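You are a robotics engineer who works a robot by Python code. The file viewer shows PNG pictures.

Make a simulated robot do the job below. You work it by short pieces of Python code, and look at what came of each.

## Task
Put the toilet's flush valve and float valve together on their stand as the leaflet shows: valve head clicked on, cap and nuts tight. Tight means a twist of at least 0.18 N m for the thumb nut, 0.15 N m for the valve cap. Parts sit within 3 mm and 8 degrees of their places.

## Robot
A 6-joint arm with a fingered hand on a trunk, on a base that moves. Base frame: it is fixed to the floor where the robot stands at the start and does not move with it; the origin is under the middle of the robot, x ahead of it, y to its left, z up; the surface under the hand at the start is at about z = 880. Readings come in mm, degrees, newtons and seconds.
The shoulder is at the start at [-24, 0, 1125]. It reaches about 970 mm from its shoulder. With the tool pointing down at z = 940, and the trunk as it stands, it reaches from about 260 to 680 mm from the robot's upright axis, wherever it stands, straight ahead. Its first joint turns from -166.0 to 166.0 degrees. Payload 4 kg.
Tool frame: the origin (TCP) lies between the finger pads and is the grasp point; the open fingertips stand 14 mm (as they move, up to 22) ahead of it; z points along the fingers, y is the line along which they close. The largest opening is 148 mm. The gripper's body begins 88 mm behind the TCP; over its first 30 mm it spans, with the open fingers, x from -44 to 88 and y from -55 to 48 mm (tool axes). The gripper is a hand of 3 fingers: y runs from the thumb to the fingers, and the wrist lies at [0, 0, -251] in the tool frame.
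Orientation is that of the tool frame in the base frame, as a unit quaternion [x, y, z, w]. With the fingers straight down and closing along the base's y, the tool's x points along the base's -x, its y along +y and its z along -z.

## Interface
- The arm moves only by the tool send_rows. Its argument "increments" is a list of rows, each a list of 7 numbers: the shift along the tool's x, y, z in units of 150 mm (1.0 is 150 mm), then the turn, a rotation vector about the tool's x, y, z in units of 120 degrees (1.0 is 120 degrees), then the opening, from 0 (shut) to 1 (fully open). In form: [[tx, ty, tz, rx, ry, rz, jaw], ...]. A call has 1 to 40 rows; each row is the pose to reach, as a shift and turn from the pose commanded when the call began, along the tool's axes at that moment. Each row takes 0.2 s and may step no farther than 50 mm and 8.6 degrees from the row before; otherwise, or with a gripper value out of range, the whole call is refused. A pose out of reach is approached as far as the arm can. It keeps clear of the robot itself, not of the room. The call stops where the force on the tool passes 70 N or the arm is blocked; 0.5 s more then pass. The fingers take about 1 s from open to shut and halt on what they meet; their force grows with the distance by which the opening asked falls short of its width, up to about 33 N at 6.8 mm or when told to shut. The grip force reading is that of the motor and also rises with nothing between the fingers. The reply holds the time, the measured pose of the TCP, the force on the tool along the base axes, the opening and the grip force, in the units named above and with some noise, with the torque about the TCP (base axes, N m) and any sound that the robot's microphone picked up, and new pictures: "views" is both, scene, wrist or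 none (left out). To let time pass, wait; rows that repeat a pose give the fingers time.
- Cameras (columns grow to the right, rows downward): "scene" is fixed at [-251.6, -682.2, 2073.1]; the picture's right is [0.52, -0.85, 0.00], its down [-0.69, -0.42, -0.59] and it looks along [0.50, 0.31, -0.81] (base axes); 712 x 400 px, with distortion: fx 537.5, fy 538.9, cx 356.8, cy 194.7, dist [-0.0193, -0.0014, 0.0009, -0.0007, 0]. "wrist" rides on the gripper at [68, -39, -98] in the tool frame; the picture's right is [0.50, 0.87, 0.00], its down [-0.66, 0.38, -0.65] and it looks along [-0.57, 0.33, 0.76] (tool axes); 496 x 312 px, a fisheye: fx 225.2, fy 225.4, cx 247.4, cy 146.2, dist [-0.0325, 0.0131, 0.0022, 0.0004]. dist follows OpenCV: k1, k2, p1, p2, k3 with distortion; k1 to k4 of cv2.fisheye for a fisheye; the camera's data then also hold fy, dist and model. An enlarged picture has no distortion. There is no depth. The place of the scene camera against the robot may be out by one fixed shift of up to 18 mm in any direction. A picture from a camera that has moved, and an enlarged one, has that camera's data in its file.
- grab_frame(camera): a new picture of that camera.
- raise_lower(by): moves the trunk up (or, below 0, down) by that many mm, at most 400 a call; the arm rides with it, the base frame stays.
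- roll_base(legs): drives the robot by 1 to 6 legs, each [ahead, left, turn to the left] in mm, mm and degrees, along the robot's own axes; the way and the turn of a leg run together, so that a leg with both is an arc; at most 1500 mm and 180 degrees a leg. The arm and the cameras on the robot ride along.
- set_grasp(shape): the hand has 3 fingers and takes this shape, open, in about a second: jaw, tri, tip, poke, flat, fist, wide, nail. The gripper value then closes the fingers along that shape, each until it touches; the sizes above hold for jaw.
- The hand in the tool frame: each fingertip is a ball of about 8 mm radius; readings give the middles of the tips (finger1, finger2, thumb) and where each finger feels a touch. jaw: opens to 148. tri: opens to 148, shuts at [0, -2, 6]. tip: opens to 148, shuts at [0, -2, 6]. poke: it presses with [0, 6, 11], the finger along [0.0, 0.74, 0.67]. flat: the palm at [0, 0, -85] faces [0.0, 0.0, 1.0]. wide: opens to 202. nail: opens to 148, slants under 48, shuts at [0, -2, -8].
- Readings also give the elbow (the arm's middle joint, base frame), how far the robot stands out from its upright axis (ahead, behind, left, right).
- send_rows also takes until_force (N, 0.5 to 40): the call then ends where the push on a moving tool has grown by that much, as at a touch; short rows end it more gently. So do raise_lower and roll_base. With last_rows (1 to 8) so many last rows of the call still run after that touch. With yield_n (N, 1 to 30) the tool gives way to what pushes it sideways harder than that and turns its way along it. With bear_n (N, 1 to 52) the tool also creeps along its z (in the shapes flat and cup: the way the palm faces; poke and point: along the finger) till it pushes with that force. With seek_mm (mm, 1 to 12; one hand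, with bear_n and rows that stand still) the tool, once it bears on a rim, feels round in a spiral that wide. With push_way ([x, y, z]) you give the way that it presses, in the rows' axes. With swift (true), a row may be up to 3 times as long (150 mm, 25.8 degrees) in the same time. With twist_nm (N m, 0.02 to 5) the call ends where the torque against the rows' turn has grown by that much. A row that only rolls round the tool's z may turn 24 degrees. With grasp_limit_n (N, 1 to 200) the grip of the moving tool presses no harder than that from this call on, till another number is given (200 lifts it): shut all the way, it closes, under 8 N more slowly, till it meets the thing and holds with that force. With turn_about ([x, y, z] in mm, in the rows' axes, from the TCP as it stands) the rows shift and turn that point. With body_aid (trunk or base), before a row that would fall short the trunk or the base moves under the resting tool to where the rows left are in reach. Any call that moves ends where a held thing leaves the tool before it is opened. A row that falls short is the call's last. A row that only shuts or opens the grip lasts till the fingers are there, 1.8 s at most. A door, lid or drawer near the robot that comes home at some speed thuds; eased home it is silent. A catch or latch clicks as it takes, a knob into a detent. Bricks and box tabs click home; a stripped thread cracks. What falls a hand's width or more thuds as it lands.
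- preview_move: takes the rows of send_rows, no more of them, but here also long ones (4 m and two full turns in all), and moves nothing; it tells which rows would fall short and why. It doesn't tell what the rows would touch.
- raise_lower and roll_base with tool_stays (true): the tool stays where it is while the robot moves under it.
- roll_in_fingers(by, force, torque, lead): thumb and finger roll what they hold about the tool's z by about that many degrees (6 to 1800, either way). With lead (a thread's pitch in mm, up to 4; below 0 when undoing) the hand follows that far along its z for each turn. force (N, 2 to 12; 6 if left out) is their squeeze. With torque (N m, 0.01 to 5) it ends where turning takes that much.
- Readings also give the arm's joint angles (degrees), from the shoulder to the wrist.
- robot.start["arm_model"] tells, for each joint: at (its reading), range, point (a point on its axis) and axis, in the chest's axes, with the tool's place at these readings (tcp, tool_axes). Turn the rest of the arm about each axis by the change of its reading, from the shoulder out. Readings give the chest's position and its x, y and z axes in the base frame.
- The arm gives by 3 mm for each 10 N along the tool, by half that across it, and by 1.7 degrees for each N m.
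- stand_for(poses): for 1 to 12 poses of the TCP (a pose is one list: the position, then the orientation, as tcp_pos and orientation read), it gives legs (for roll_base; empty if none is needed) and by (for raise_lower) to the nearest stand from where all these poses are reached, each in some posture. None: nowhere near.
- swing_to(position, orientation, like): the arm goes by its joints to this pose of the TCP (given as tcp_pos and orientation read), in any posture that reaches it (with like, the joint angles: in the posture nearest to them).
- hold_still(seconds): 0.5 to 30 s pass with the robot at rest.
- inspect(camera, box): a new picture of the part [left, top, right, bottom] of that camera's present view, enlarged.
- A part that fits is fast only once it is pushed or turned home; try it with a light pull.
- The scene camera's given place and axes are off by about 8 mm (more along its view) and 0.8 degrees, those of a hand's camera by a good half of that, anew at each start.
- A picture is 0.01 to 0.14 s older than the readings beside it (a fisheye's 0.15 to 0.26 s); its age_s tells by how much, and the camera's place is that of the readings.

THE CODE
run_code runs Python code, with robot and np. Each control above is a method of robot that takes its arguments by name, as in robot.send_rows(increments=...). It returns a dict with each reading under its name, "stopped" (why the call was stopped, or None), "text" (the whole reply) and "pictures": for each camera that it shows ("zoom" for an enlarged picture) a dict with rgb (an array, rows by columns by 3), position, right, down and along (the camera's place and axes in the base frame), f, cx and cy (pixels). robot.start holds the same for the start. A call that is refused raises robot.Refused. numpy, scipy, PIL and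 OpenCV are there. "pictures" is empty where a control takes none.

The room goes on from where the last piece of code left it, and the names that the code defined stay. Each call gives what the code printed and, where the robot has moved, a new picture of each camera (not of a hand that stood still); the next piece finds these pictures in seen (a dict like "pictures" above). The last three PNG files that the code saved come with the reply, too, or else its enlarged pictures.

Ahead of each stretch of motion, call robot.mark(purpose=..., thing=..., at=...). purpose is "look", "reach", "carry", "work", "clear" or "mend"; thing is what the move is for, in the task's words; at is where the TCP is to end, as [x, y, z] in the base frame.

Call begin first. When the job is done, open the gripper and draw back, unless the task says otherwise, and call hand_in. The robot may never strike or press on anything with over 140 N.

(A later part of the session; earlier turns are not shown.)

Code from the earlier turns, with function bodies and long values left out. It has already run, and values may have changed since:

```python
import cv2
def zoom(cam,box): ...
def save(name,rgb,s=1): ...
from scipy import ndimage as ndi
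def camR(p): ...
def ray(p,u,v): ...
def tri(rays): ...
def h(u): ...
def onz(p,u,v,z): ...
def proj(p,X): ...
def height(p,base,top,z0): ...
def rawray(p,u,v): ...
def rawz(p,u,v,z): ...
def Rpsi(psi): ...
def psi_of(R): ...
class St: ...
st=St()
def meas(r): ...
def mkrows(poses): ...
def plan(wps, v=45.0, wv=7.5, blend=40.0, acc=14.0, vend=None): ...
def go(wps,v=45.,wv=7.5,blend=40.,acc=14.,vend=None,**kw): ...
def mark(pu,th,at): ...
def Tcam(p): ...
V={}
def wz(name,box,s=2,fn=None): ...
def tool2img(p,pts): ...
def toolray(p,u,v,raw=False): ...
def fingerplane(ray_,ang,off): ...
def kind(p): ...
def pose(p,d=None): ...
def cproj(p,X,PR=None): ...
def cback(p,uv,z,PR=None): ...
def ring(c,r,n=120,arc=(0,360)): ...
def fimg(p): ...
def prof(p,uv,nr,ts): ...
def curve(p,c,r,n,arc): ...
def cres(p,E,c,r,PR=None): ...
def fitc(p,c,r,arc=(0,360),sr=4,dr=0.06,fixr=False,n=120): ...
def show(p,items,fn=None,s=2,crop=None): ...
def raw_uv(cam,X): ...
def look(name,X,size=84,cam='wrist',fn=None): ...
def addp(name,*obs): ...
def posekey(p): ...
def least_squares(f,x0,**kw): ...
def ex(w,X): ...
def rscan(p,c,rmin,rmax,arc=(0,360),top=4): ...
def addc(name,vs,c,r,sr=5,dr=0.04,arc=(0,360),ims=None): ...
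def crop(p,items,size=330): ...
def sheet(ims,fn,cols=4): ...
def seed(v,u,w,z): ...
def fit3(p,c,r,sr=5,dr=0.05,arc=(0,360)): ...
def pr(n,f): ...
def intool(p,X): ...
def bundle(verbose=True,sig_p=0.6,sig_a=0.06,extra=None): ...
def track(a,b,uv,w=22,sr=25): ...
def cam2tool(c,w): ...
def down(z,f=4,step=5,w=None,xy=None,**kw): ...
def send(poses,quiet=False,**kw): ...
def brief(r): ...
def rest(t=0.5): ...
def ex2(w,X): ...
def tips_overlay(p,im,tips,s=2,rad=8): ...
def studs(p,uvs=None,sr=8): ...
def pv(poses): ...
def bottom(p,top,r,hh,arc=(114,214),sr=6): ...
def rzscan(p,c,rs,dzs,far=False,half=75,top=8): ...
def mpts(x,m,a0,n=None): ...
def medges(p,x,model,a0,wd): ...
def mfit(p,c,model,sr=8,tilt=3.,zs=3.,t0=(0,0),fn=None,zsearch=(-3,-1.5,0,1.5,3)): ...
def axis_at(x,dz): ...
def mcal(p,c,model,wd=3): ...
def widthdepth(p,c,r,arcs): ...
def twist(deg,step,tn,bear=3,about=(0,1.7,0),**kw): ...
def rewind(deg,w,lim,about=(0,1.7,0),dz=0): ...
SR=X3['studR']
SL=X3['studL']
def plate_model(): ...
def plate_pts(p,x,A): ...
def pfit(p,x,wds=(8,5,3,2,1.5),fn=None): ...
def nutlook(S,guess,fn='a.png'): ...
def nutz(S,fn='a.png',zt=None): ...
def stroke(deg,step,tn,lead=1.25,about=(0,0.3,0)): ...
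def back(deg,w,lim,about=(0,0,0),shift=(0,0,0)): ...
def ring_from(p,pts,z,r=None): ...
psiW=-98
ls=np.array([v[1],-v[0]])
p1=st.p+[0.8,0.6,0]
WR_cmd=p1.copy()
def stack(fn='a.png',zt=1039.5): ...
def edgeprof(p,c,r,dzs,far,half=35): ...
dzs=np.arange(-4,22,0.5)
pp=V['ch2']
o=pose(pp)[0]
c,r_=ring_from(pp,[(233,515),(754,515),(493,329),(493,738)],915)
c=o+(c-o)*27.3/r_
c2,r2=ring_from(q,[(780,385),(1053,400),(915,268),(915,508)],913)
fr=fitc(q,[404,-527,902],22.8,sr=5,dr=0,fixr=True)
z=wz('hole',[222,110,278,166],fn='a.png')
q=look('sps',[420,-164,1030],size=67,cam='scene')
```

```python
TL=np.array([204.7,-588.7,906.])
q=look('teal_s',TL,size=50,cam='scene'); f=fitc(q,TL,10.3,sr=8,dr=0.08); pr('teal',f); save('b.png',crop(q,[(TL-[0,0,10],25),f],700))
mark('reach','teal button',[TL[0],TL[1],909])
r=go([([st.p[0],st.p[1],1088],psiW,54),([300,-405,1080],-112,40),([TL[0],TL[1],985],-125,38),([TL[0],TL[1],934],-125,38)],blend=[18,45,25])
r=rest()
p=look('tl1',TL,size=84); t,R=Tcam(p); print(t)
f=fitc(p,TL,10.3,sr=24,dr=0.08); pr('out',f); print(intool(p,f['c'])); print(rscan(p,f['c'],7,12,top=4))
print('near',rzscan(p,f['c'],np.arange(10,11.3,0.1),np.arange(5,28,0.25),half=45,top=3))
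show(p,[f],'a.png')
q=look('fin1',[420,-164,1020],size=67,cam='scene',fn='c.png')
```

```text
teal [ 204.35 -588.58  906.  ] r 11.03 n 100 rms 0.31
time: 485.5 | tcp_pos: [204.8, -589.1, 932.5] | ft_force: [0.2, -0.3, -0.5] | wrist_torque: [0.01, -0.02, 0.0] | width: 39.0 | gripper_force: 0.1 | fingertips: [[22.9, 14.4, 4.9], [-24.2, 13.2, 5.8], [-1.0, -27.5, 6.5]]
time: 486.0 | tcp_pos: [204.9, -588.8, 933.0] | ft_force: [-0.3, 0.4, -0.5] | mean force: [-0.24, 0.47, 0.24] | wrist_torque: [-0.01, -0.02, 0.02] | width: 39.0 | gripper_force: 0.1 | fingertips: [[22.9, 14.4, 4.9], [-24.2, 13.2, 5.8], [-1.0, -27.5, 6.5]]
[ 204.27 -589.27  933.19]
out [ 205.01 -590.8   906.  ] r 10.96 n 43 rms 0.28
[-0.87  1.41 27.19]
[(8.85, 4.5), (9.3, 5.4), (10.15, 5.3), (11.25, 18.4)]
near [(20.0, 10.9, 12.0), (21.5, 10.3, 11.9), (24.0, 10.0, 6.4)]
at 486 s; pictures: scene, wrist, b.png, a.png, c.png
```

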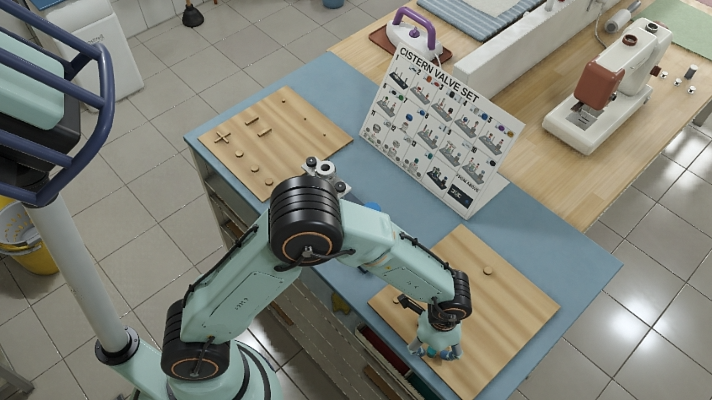

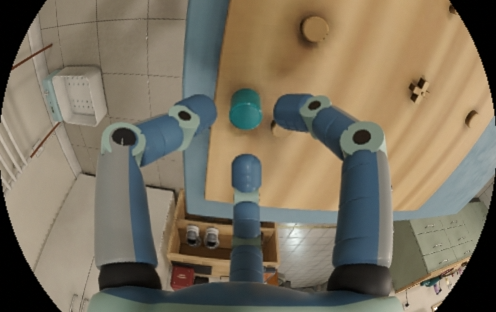

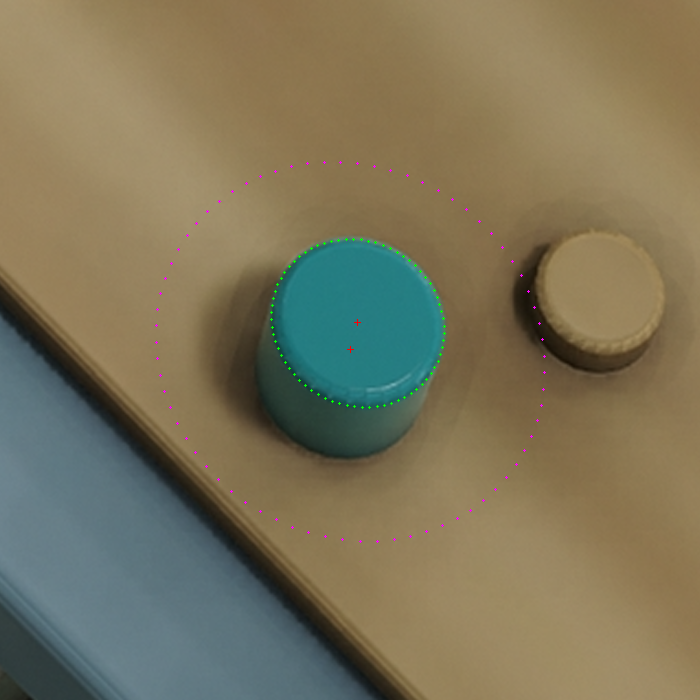

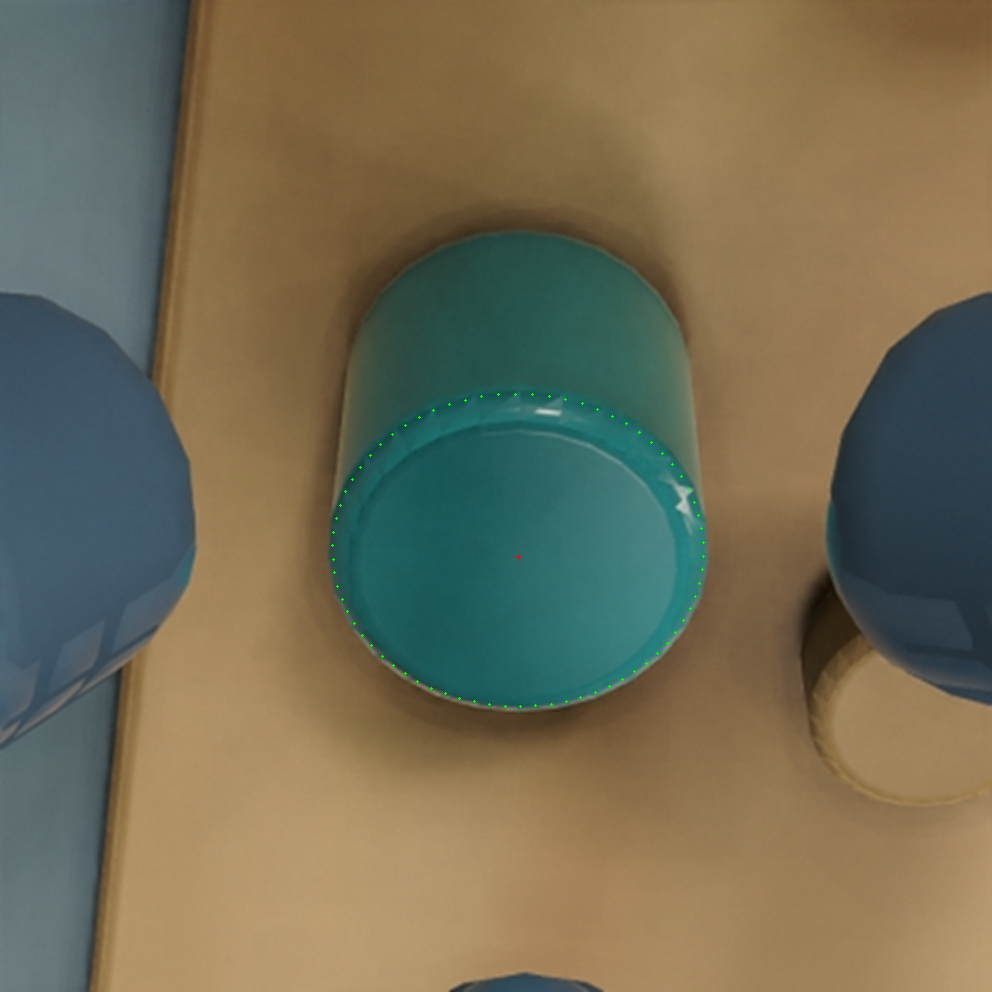

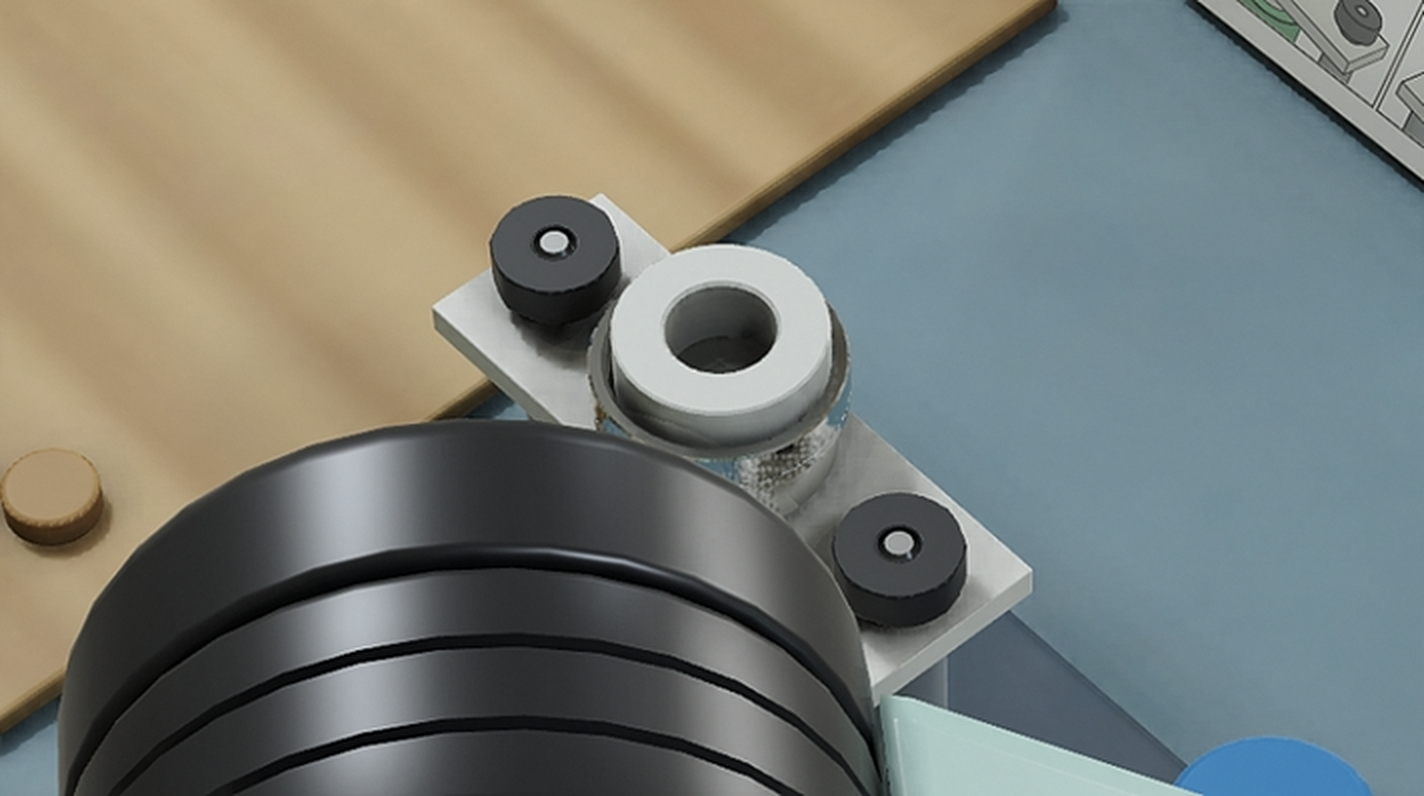

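```python
d=st.R@np.array([-1.7,0.6,0]); xy=st.p[:2]+d[:2]
r=go([([*xy,910.7],-125,33)],v=12,acc=7)
r=send([(st.p,st.R,0)],grasp_limit_n=7)
r=rest()
p=wz('tl2',[203,85,293,175]); t,R=Tcam(p); print(t)
f=fit3(p,t+R@[1,0.7,4],11.1,sr=12,dr=0.03); pr('out',f); print(intool(p,f['c']))
a0=210-125
fb=fitc(p,f['c']-[0,0,20],11.0,sr=4,dr=0,fixr=True,arc=(a0-55,a0+55)); pr('bottom',fb); print(intool(p,fb['c']))
show(p,[f,fb],'a.png')
```

```text
time: 487.0 | tcp_pos: [205.4, -588.1, 909.4] | ft_force: [-0.1, -0.6, -0.3] | wrist_torque: [0.0, -0.03, 0.0] | width: 34.4 | gripper_force: 0.1 | fingertips: [[21.8, 11.9, 5.9], [-21.2, 11.3, 5.8], [0.0, -23.6, 6.6]]
time: 488.1 | tcp_pos: [205.3, -588.1, 909.4] | ft_force: [0.4, -0.1, 0.2] | mean force: [0.09, -0.04, 0.45] | wrist_torque: [0.0, 0.05, 0.01] | width: 18.9 | gripper_force: 7.1 | fingertips: [[14.3, 8.1, 6.9], [-15.2, 8.5, 5.6], [0.6, -16.4, 5.7]] | touch: [[8.7, 5.0, 6.2], [-10.0, 5.8, 5.9], [-0.6, -10.6, 4.8]]
time: 488.6 | tcp_pos: [205.3, -588.1, 909.4] | ft_force: [0.8, -0.2, -0.3] | mean force: [-0.36, 0.08, 0.02] | wrist_torque: [0.01, 0.03, 0.0] | width: 19.0 | gripper_force: 7.6 | fingertips: [[14.2, 7.4, 4.6], [-15.2, 7.7, 5.5], [0.6, -16.4, 5.7]] | touch: [[9.0, 4.6, 5.9], [-10.0, 4.5, 5.9], [-1.3, -11.4, 4.3]]
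[ 205.75 -589.28  908.41]
out [ 205.93 -588.36  907.32] r 11.10 n 24 rms 0.35
[ 0.85 -0.38  1.09]
bottom [ 206.37 -587.94  887.32] r 11.00 n 88 rms 0.42
[ 1.41 -0.28 21.09]
at 489 s; pictures: scene, wrist, a.png
```

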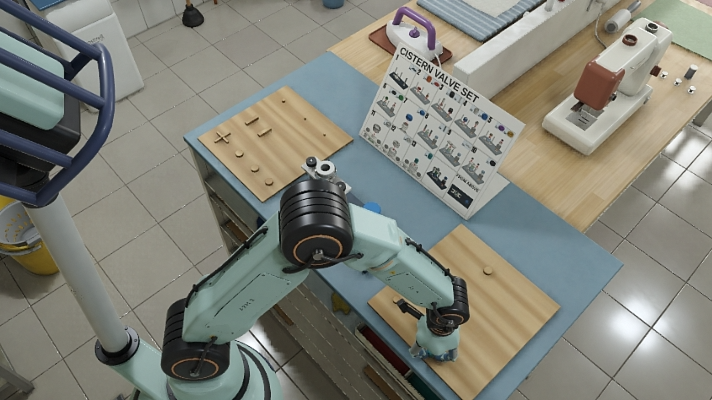

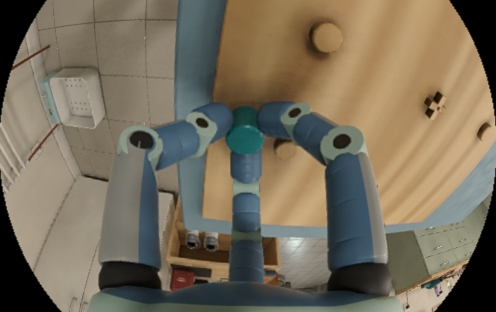

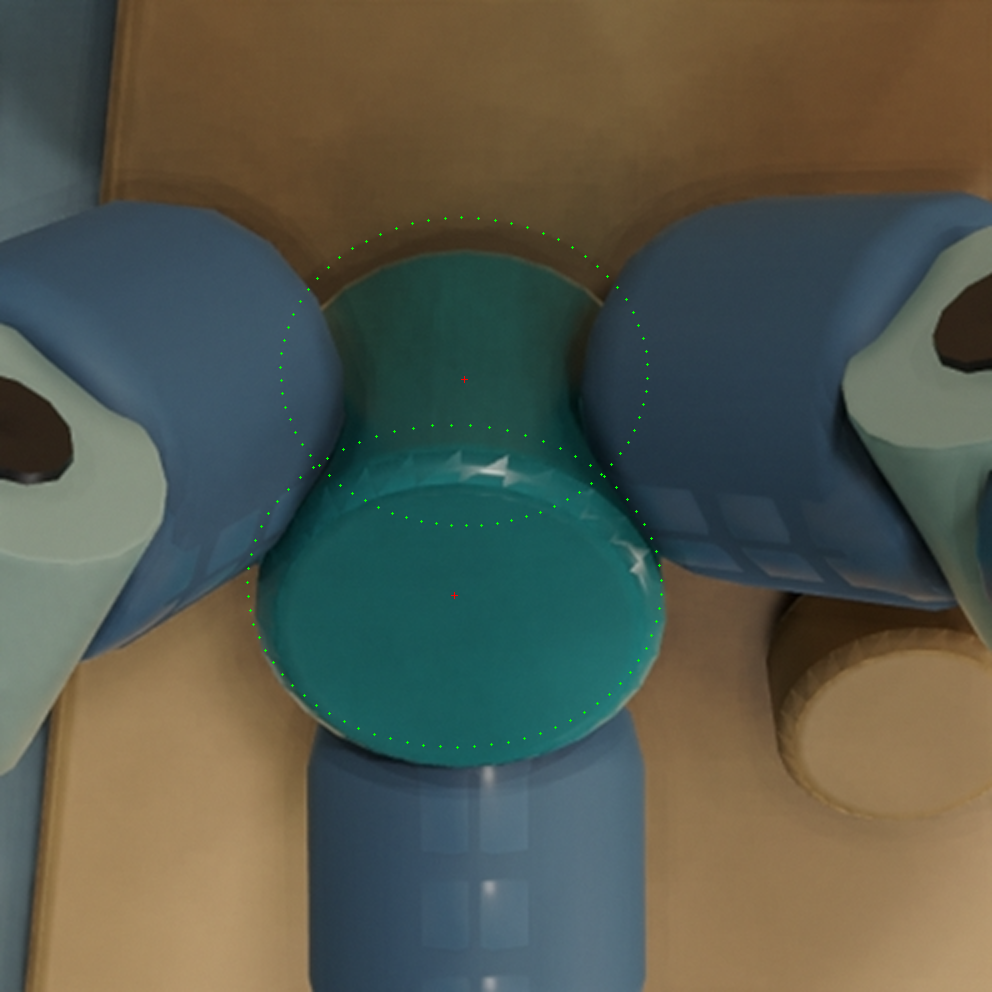

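```python
o=pose(p)[0]; c,r_=ring_from(p,[(257,600),(665,608),(461,447),(461,766)],t[2]-3); c=o+(c-o)*11.1/r_; tlT=intool(p,c); print(tlT)
fb=fitc(p,cback(p,[h(466),h(411)],c[2]-20)[0],11.0,sr=3,dr=0,fixr=True,arc=(a0-45,a0+45)); tlB=intool(p,fb['c']); print(tlB)
psiT=-100
e=Rpsi(psiT)@tlB; tg=np.array([419.6,-163.8])-e[:2]; print(tg,WR_cmd)
mark('carry','teal button',[*tg,1062])
r=go([([st.p[0],st.p[1],955],-125,0),([290,-420,1092],-112,0),([*tg,1092],psiT,0)],blend=[25,70],acc=11,quiet=True)
r=rest()
p=wz('tl3',[188,40,308,160]); t,R=Tcam(p); print(t); a0=210+psiT
fb=fitc(p,t+R@tlB,11.0,sr=6,dr=0,fixr=True,arc=(a0-45,a0+45)); pr('bottom',fb); print(intool(p,fb['c']))
g=fitc(p,[420.5,-163.5,1043.5],11.66,sr=12,dr=0,fixr=True,arc=(a0-80,a0+80)); pr('hole',g); print('hole-btn',g['c']-fb['c'])
show(p,[fb,g,(t+R@tlT,11.1),(g['c'],22.8)],'a.png')
q=look('sps',[420,-164,1055],size=67,cam='scene'); gs=fitc(q,[420,-163.5,1043.5],11.66,sr=5,dr=0,fixr=True); pr('hole scene',gs)
bs=fitc(q,[420,-163.5,fb['c'][2]],11,sr=8,dr=0,fixr=True,arc=(160,280)); pr('btn scene',bs); print('scene',(gs['c']-bs['c'])[:2],(gs['c']-bs['c'])[:2]@ls)
save('c.png',crop(q,[([420,-164,1060],28),gs,bs],800))
```

```text
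[-0.28  0.66  1.14]
[-0.43  0.76 21.14]
[ 418.92 -163.25] [ 417.15 -165.55 1052.1 ]
time: 492.6 | tcp_pos: [421.9, -161.7, 1089.9] | ft_force: [0.1, 0.0, 0.0] | mean force: [0.29, 0.25, -0.02] | wrist_torque: [0.02, 0.04, 0.01] | width: 19.1 | gripper_force: 7.0 | fingertips: [[14.2, 7.4, 4.6], [-15.2, 7.7, 5.5], [0.6, -16.4, 5.7]] | touch: [[9.2, 5.5, 4.3], [-9.9, 4.4, 6.0], [-1.1, -10.9, 5.5]]
[ 419.48 -163.01 1089.4 ]
bottom [ 420.37 -163.6  1068.26] r 11.00 n 101 rms 0.25
[-0.41  1.05 21.14]
hole [ 420.86 -163.89 1043.5 ] r 11.66 n 120 rms 0.25
hole-btn [  0.5   -0.29 -24.76]
hole scene [ 420.24 -163.9  1043.5 ] r 11.66 n 101 rms 0.26
btn scene [ 419.85 -162.91 1068.26] r 11.00 n 97 rms 0.26
scene [ 0.39 -1.  ] 1.0348346029592712
at 493 s; pictures: scene, wrist, a.png, c.png
```

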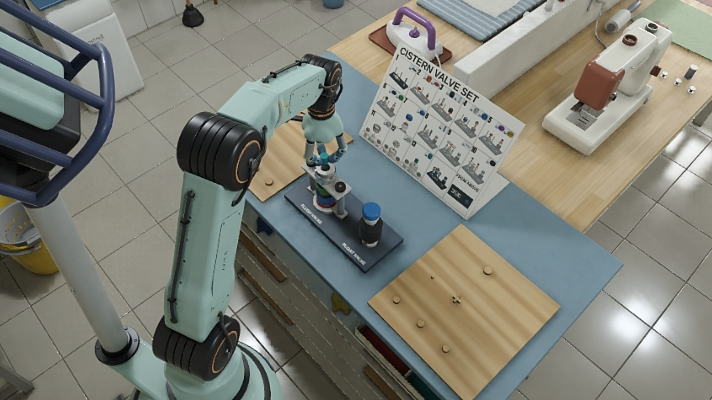

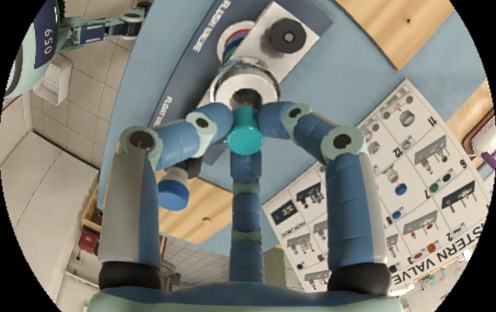

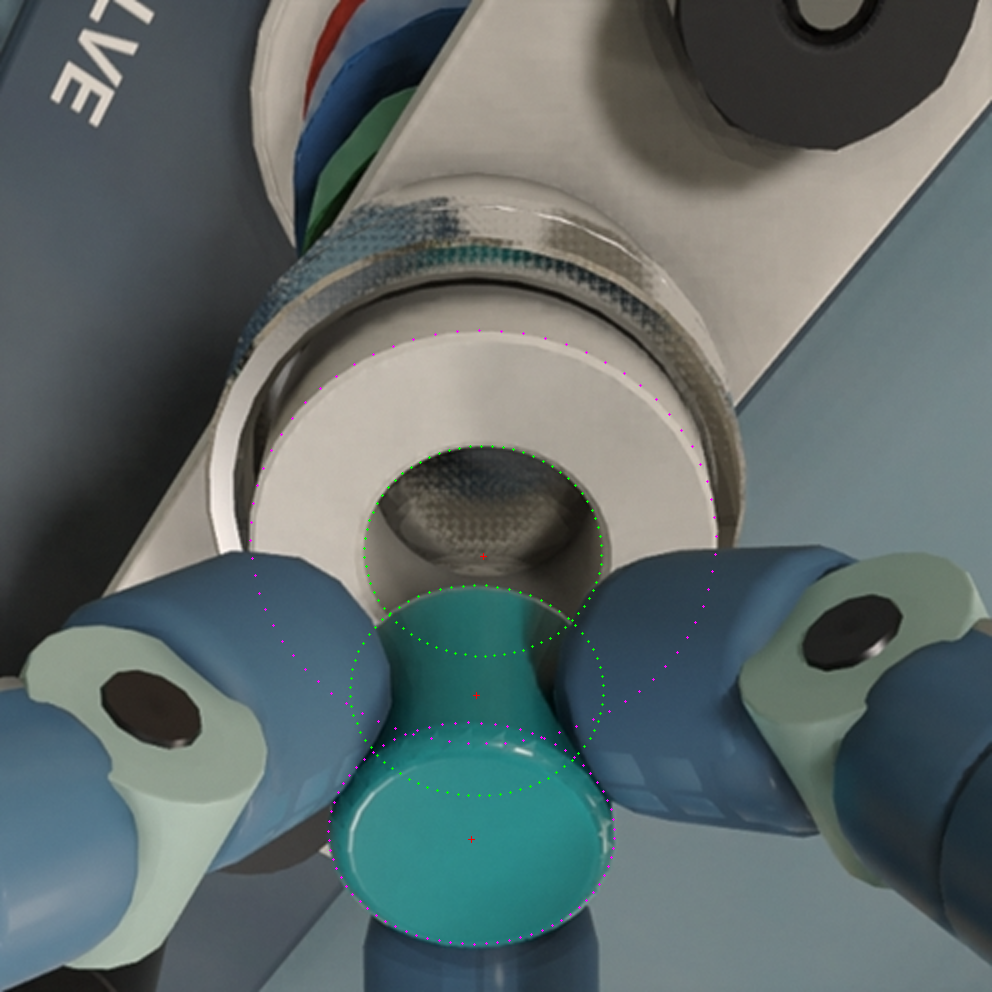

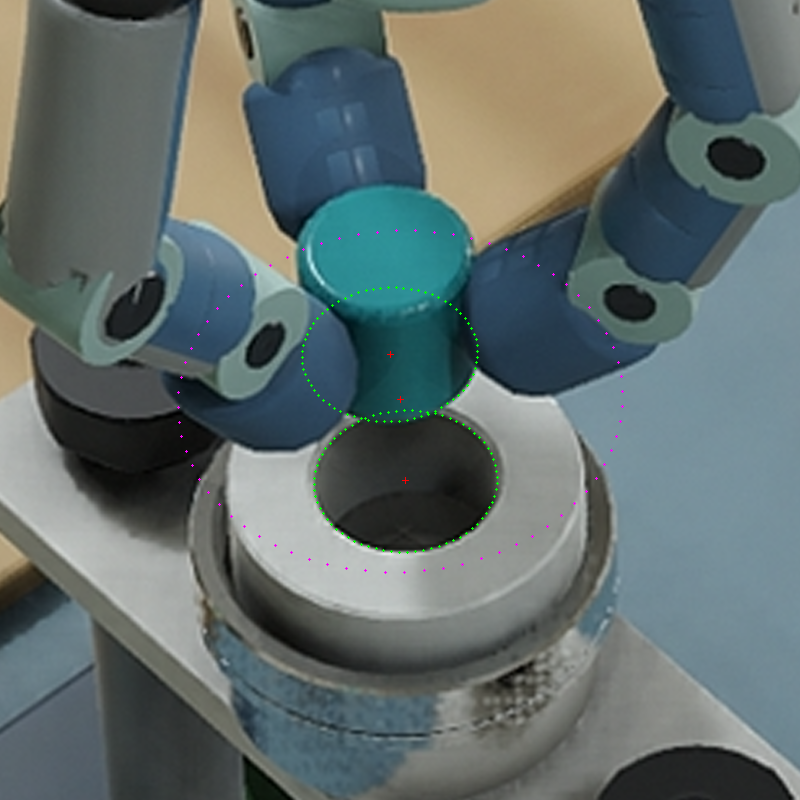

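```python
xy=st.p[:2]+[0.35,-0.7]
r=go([([*xy,1072],psiT,0)],v=10,acc=7,quiet=True); r=rest()
p=wz('tl4',[188,50,308,170]); t,R=Tcam(p); print(t)
fb=fitc(p,t+R@tlB,11.0,sr=4,dr=0,fixr=True,arc=(a0-45,a0+45)); pr('bottom',fb); print(intool(p,fb['c']))
g=fitc(p,[420.5,-163.5,1043.5],22.8,sr=8,dr=0,fixr=True,arc=(a0-55,a0+55)); pr('ring',g); print('ring-btn',g['c']-fb['c'])
g1=fitc(p,g['c'],11.66,sr=2,dr=0,fixr=True,arc=(a0-45,a0+45)); print('hole-btn',g1['c']-fb['c'])
show(p,[fb,g,g1],'a.png')
q=look('sps',[420,-164,1055],size=67,cam='scene')
ts=fitc(q,[420,-163.5,fb['c'][2]+20],11.1,sr=8,dr=0,fixr=True,arc=(-60,130)); pr('btn top scene',ts); print('scene',(gs['c']-ts['c'])[:2],(gs['c']-ts['c'])[:2]@ls)
save('c.png',crop(q,[([420,-164,1055],28),gs,ts],800))
```

```text
time: 494.1 | tcp_pos: [419.1, -162.9, 1070.2] | ft_force: [0.6, -0.1, -0.3] | mean force: [-0.01, -0.27, 0.28] | wrist_torque: [0.01, 0.01, 0.01] | width: 19.1 | gripper_force: 7.0 | fingertips: [[14.2, 7.4, 4.6], [-15.2, 7.7, 5.5], [0.6, -16.4, 5.7]] | touch: [[8.5, 4.5, 4.7], [-10.1, 5.1, 6.6], [-0.7, -10.8, 4.7]]
[ 419.46 -163.23 1070.51]
bottom [ 420.21 -163.83 1049.37] r 11.00 n 117 rms 0.25
[-0.45  0.9  21.14]
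ring [ 421.31 -164.26 1043.5 ] r 22.80 n 116 rms 0.34
ring-btn [ 1.1  -0.42 -5.87]
hole-btn [ 1.13 -0.4  -5.87]
btn top scene [ 418.7  -163.9  1069.37] r 11.10 n 113 rms 0.26
scene [ 1.55 -0.  ] 0.9246160030427605
at 494 s; pictures: scene, wrist, a.png, c.png
```

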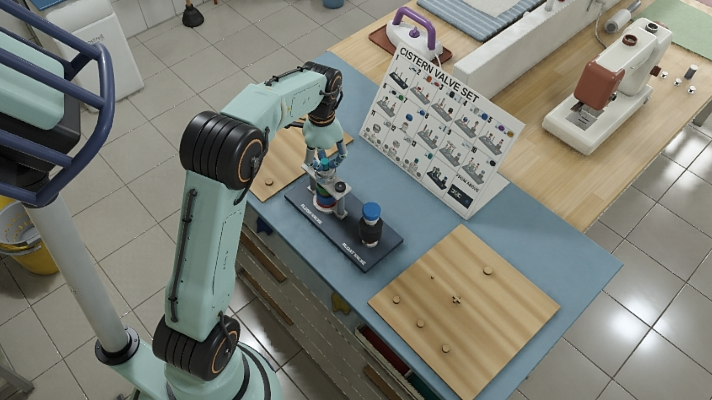

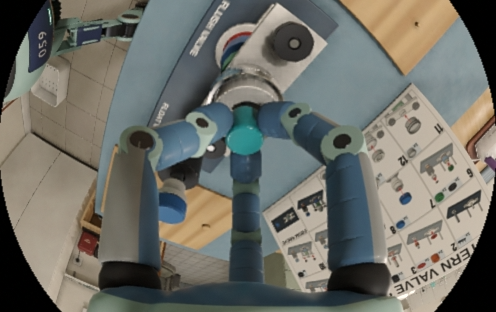

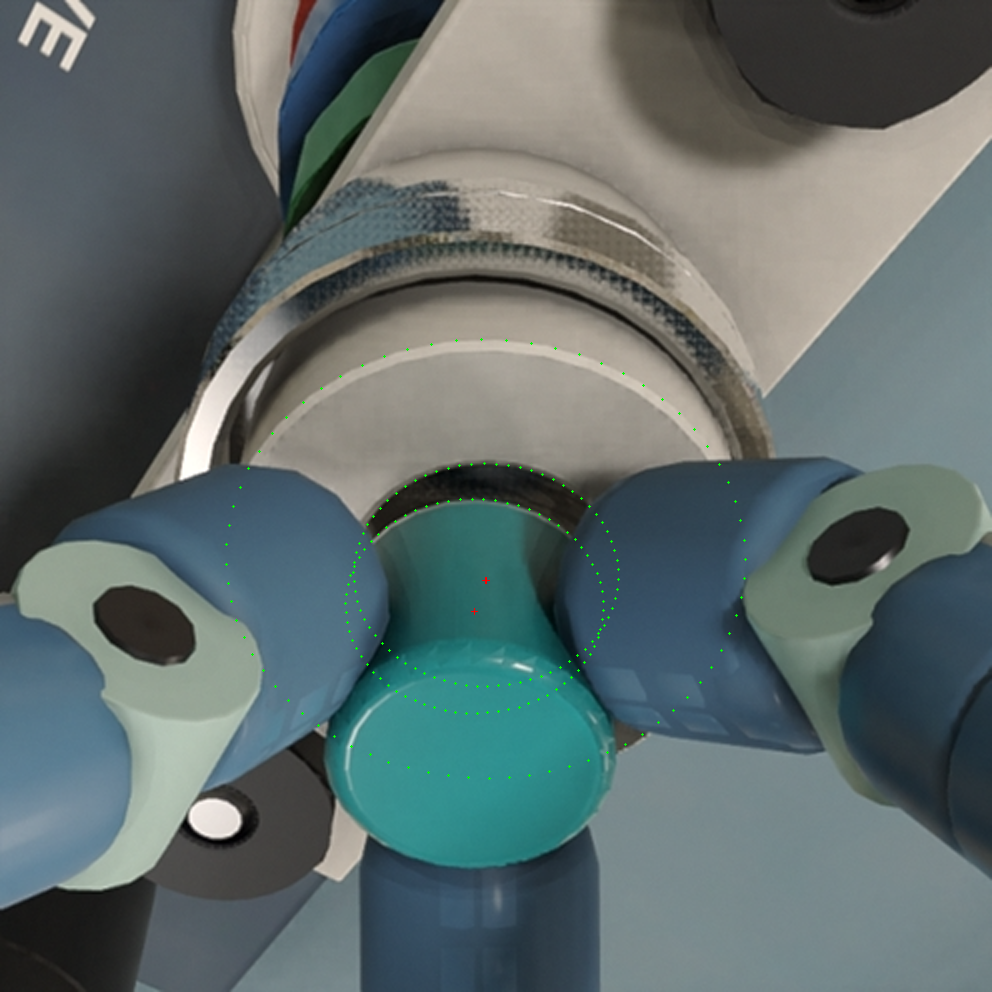

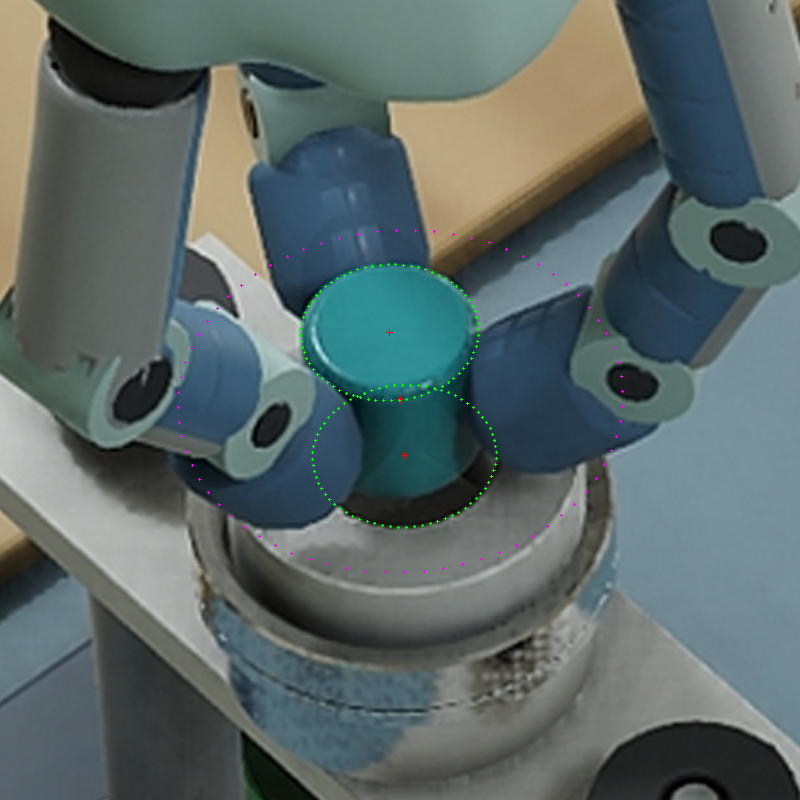

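```python
c0=st.p[:2]+[0.85,-0.3]; z0=st.p[2]; R_=Rpsi(psiT)
P=[(np.r_[c0,z_],R_,0) for z_ in np.arange(z0-1.0,1052,-2.0)]
r=send(P,until_force=3); print(st.p)
p=wz('tl5',[188,50,308,170],fn='a.png'); t,R=Tcam(p); print(t)
q=look('sps',[420,-164,1055],size=67,cam='scene')
ts=fitc(q,[420,-163.5,r['tcp_pos'][2]-1.5],11.1,sr=8,dr=0,fixr=True,arc=(-60,130)); pr('btn top scene',ts); print('scene',(gs['c']-ts['c'])[:2],(gs['c']-ts['c'])[:2]@ls)
save('c.png',crop(q,[([420,-164,1055],28),gs,ts],800))
```

```text
time: 496.0 | tcp_pos: [420.2, -164.5, 1062.0] | ft_force: [0.3, -0.8, 0.3] | wrist_torque: [0.03, 0.02, 0.03] | width: 19.5 | gripper_force: 6.9 | fingertips: [[14.2, 7.4, 4.6], [-15.0, 7.8, 5.3], [0.6, -16.4, 5.7]] | touch: [[9.0, 4.8, 6.3], [-9.9, 5.0, 5.0], [-1.2, -10.3, 5.2]] | stopped in row 7: the force on the tool changed by as much as was asked; the commanded pose now lies on the row's line, as far along as the tool got
[ 420.12 -164.25 1062.  ]
[ 422.42 -164.35 1060.2 ]
btn top scene [ 419.05 -165.27 1060.5 ] r 11.10 n 107 rms 0.33
scene [1.19 1.37] -0.3898807428111534
at 496 s; pictures: scene, wrist, a.png, c.png
```

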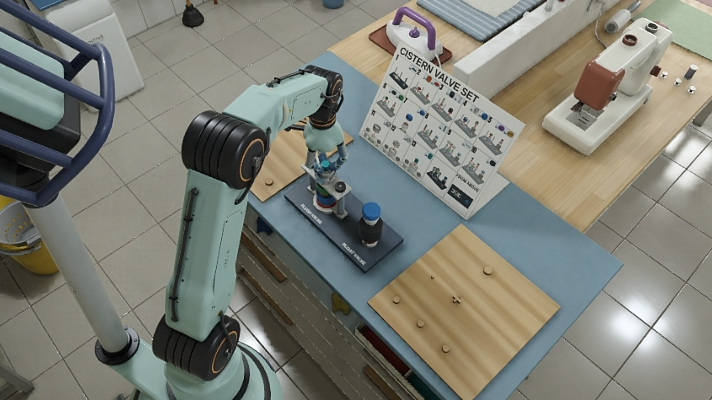

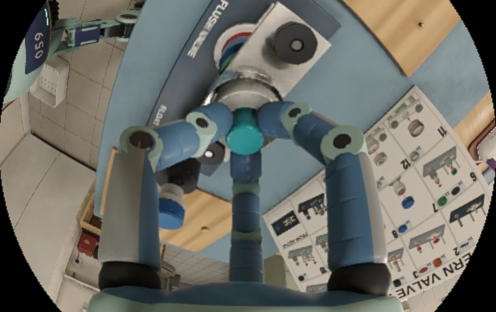

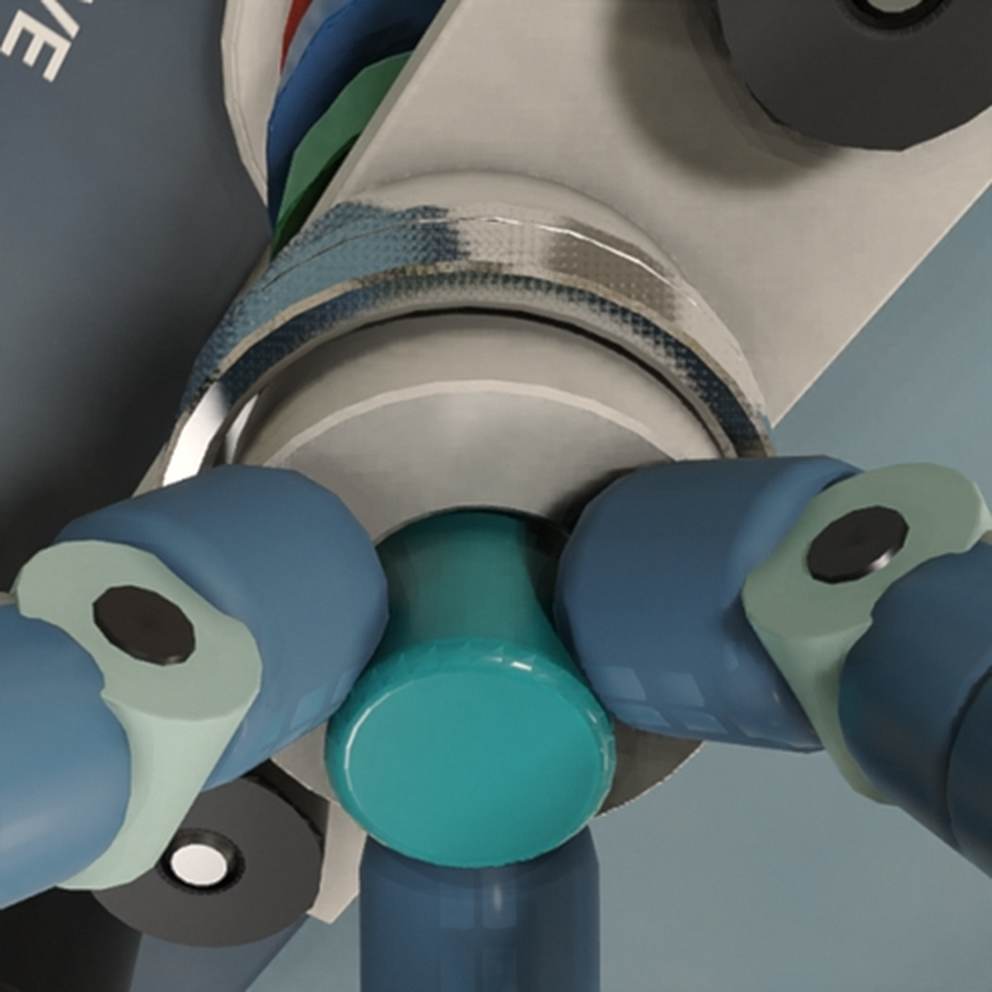

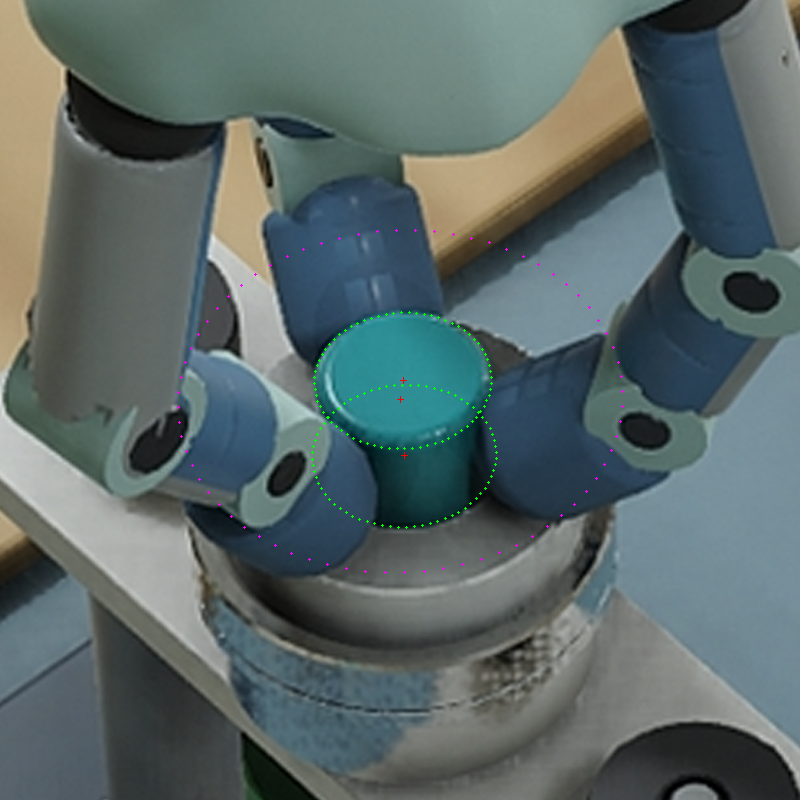

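```python
mark('clear','teal button',[st.p[0],st.p[1],1100])
p1=st.p+[-0.2,0.2,0.7]
r=send([(p1,st.R,0),(p1,st.R,40)])
r=go([([p1[0],p1[1],1100],psiT,60)],v=18,acc=9,quiet=True); r=rest()
p=wz('fin_w',[168,10,328,170],fn='a.png'); t,R=Tcam(p); print(t)
q=look('sps',[420,-164,1035],size=67,cam='scene'); save('c.png',crop(q,[([420,-164,1030],45)],900))
```

```text
time: 497.3 | tcp_pos: [420.1, -164.5, 1062.3] | ft_force: [0.4, -0.2, 0.6] | wrist_torque: [0.01, -0.01, 0.01] | width: 40.7 | gripper_force: 0.2 | fingertips: [[24.4, 14.6, 5.8], [-24.0, 13.2, 5.8], [-0.2, -27.5, 6.0]]
time: 499.0 | tcp_pos: [420.6, -164.2, 1098.9] | ft_force: [0.4, 1.3, 0.1] | mean force: [-0.26, 0.17, -0.52] | wrist_torque: [-0.04, 0.0, 0.04] | width: 59.8 | gripper_force: 0.1 | fingertips: [[33.4, 18.6, 6.4], [-32.8, 19.7, 6.3], [-0.4, -39.1, 6.4]]
[ 420.93 -165.7  1099.18]
at 499 s; pictures: scene, wrist, a.png, c.png
```

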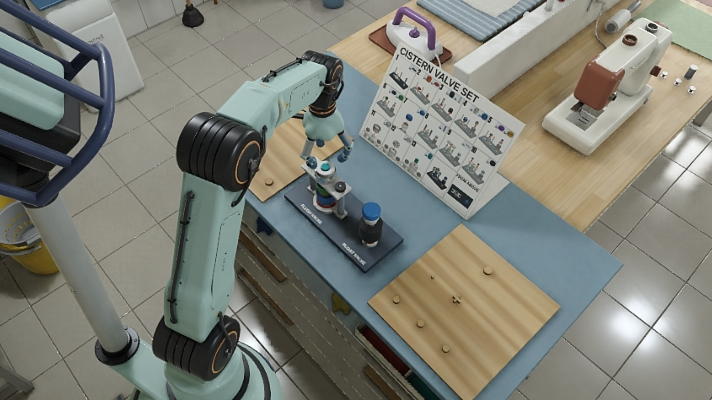

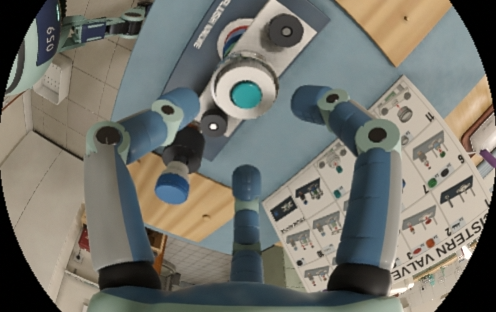

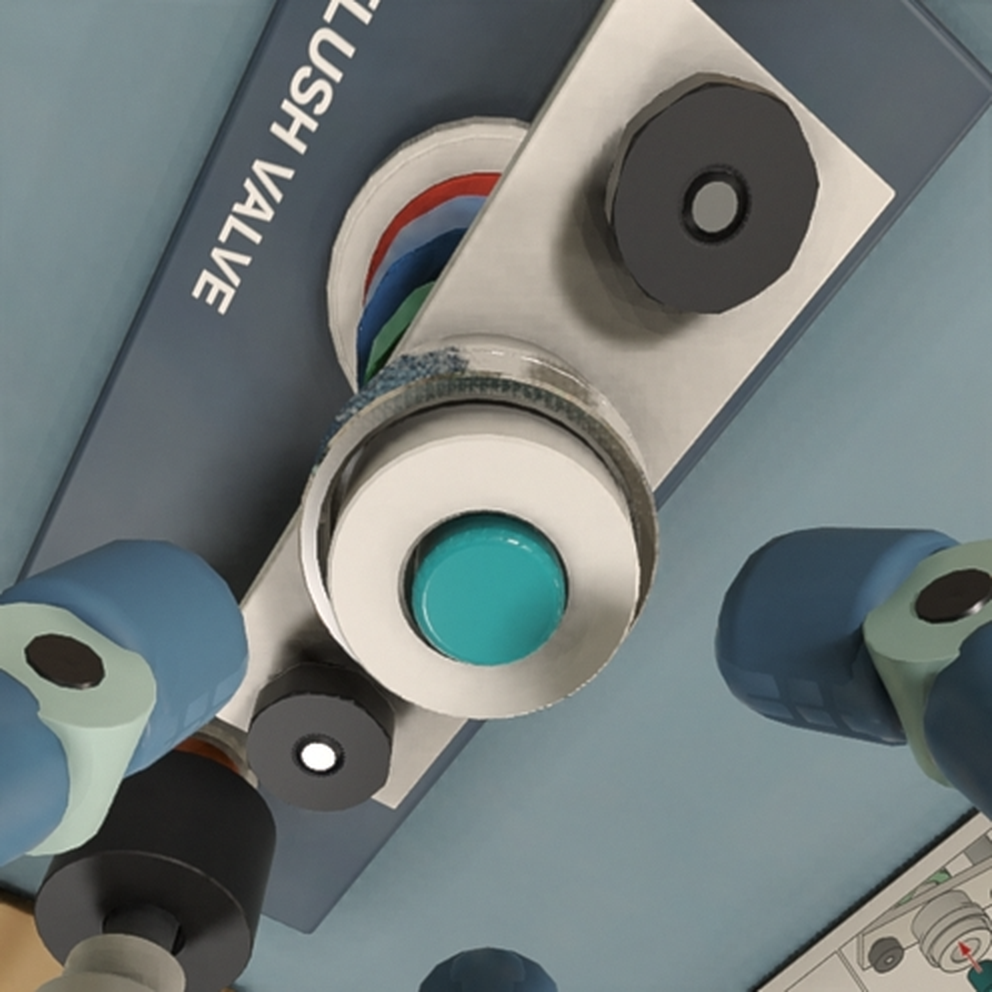

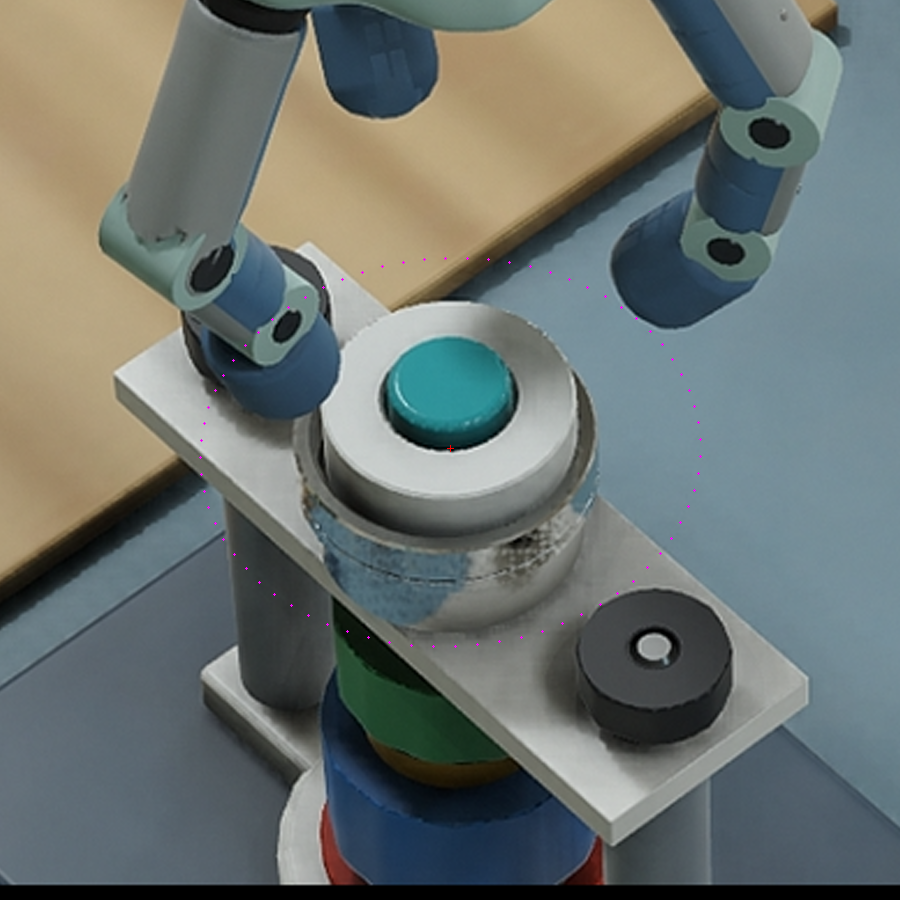

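```python
p=V['fin_w']; o=pose(p)[0]
s=fitc(p,cback(p,[h(716),h(207)],1023.7)[0],3.0,sr=2,dr=0.03); s2=fitc(p,cback(p,[h(318),h(757)],1023.7)[0],3.0,sr=2,dr=0.03)
k=110/np.linalg.norm(s['c']-s2['c']); mid=o+((s['c']+s2['c'])/2-o)*k; print('studs',mid,k)
for nm,pts,R0 in (('ring',[(328,570),(639,570),(484,432),(484,717)],22.8),('button',[(412,597),(567,597),(490,529),(490,665)],11.1)):
    c,r_=ring_from(p,pts,1045); print(nm,o+(c-o)*R0/r_-mid)
mark('clear','flush valve',[335,-150,1190])
r=go([([415,-163,1140],psiT,80),([335,-150,1190],psiT,120)],blend=30,v=35,acc=12); r=rest()
q=look('finA',[400,-240,975],size=110,cam='scene',fn='a.png')
q=look('finB',[379,-323,985],size=67,cam='scene',fn='b.png')
g_=robot.grab_frame(camera='scene'); save('c.png',g_['pictures']['scene']['rgb'],2)
```

```text
studs [ 420.83 -164.16 1025.63] 0.9888731493059083
ring [ 0.19 -0.09 19.91]
button [ 1.21 -0.33 22.65]
time: 500.7 | tcp_pos: [335.5, -149.7, 1190.3] | ft_force: [-0.6, -0.1, -0.5] | wrist_torque: [0.03, 0.02, 0.01] | width: 118.1 | gripper_force: 0.0 | fingertips: [[58.5, 34.2, 6.4], [-60.4, 33.4, 6.4], [0.3, -68.1, 7.0]]
time: 501.2 | tcp_pos: [335.3, -149.5, 1190.4] | ft_force: [-0.3, -0.3, 0.3] | mean force: [-0.24, 0.18, -0.03] | wrist_torque: [0.01, -0.03, 0.01] | width: 119.1 | gripper_force: 0.0 | fingertips: [[58.5, 34.2, 6.4], [-60.4, 33.4, 6.4], [0.3, -68.1, 7.0]]
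at 501 s; pictures: scene, wrist, a.png, b.png, c.png
```

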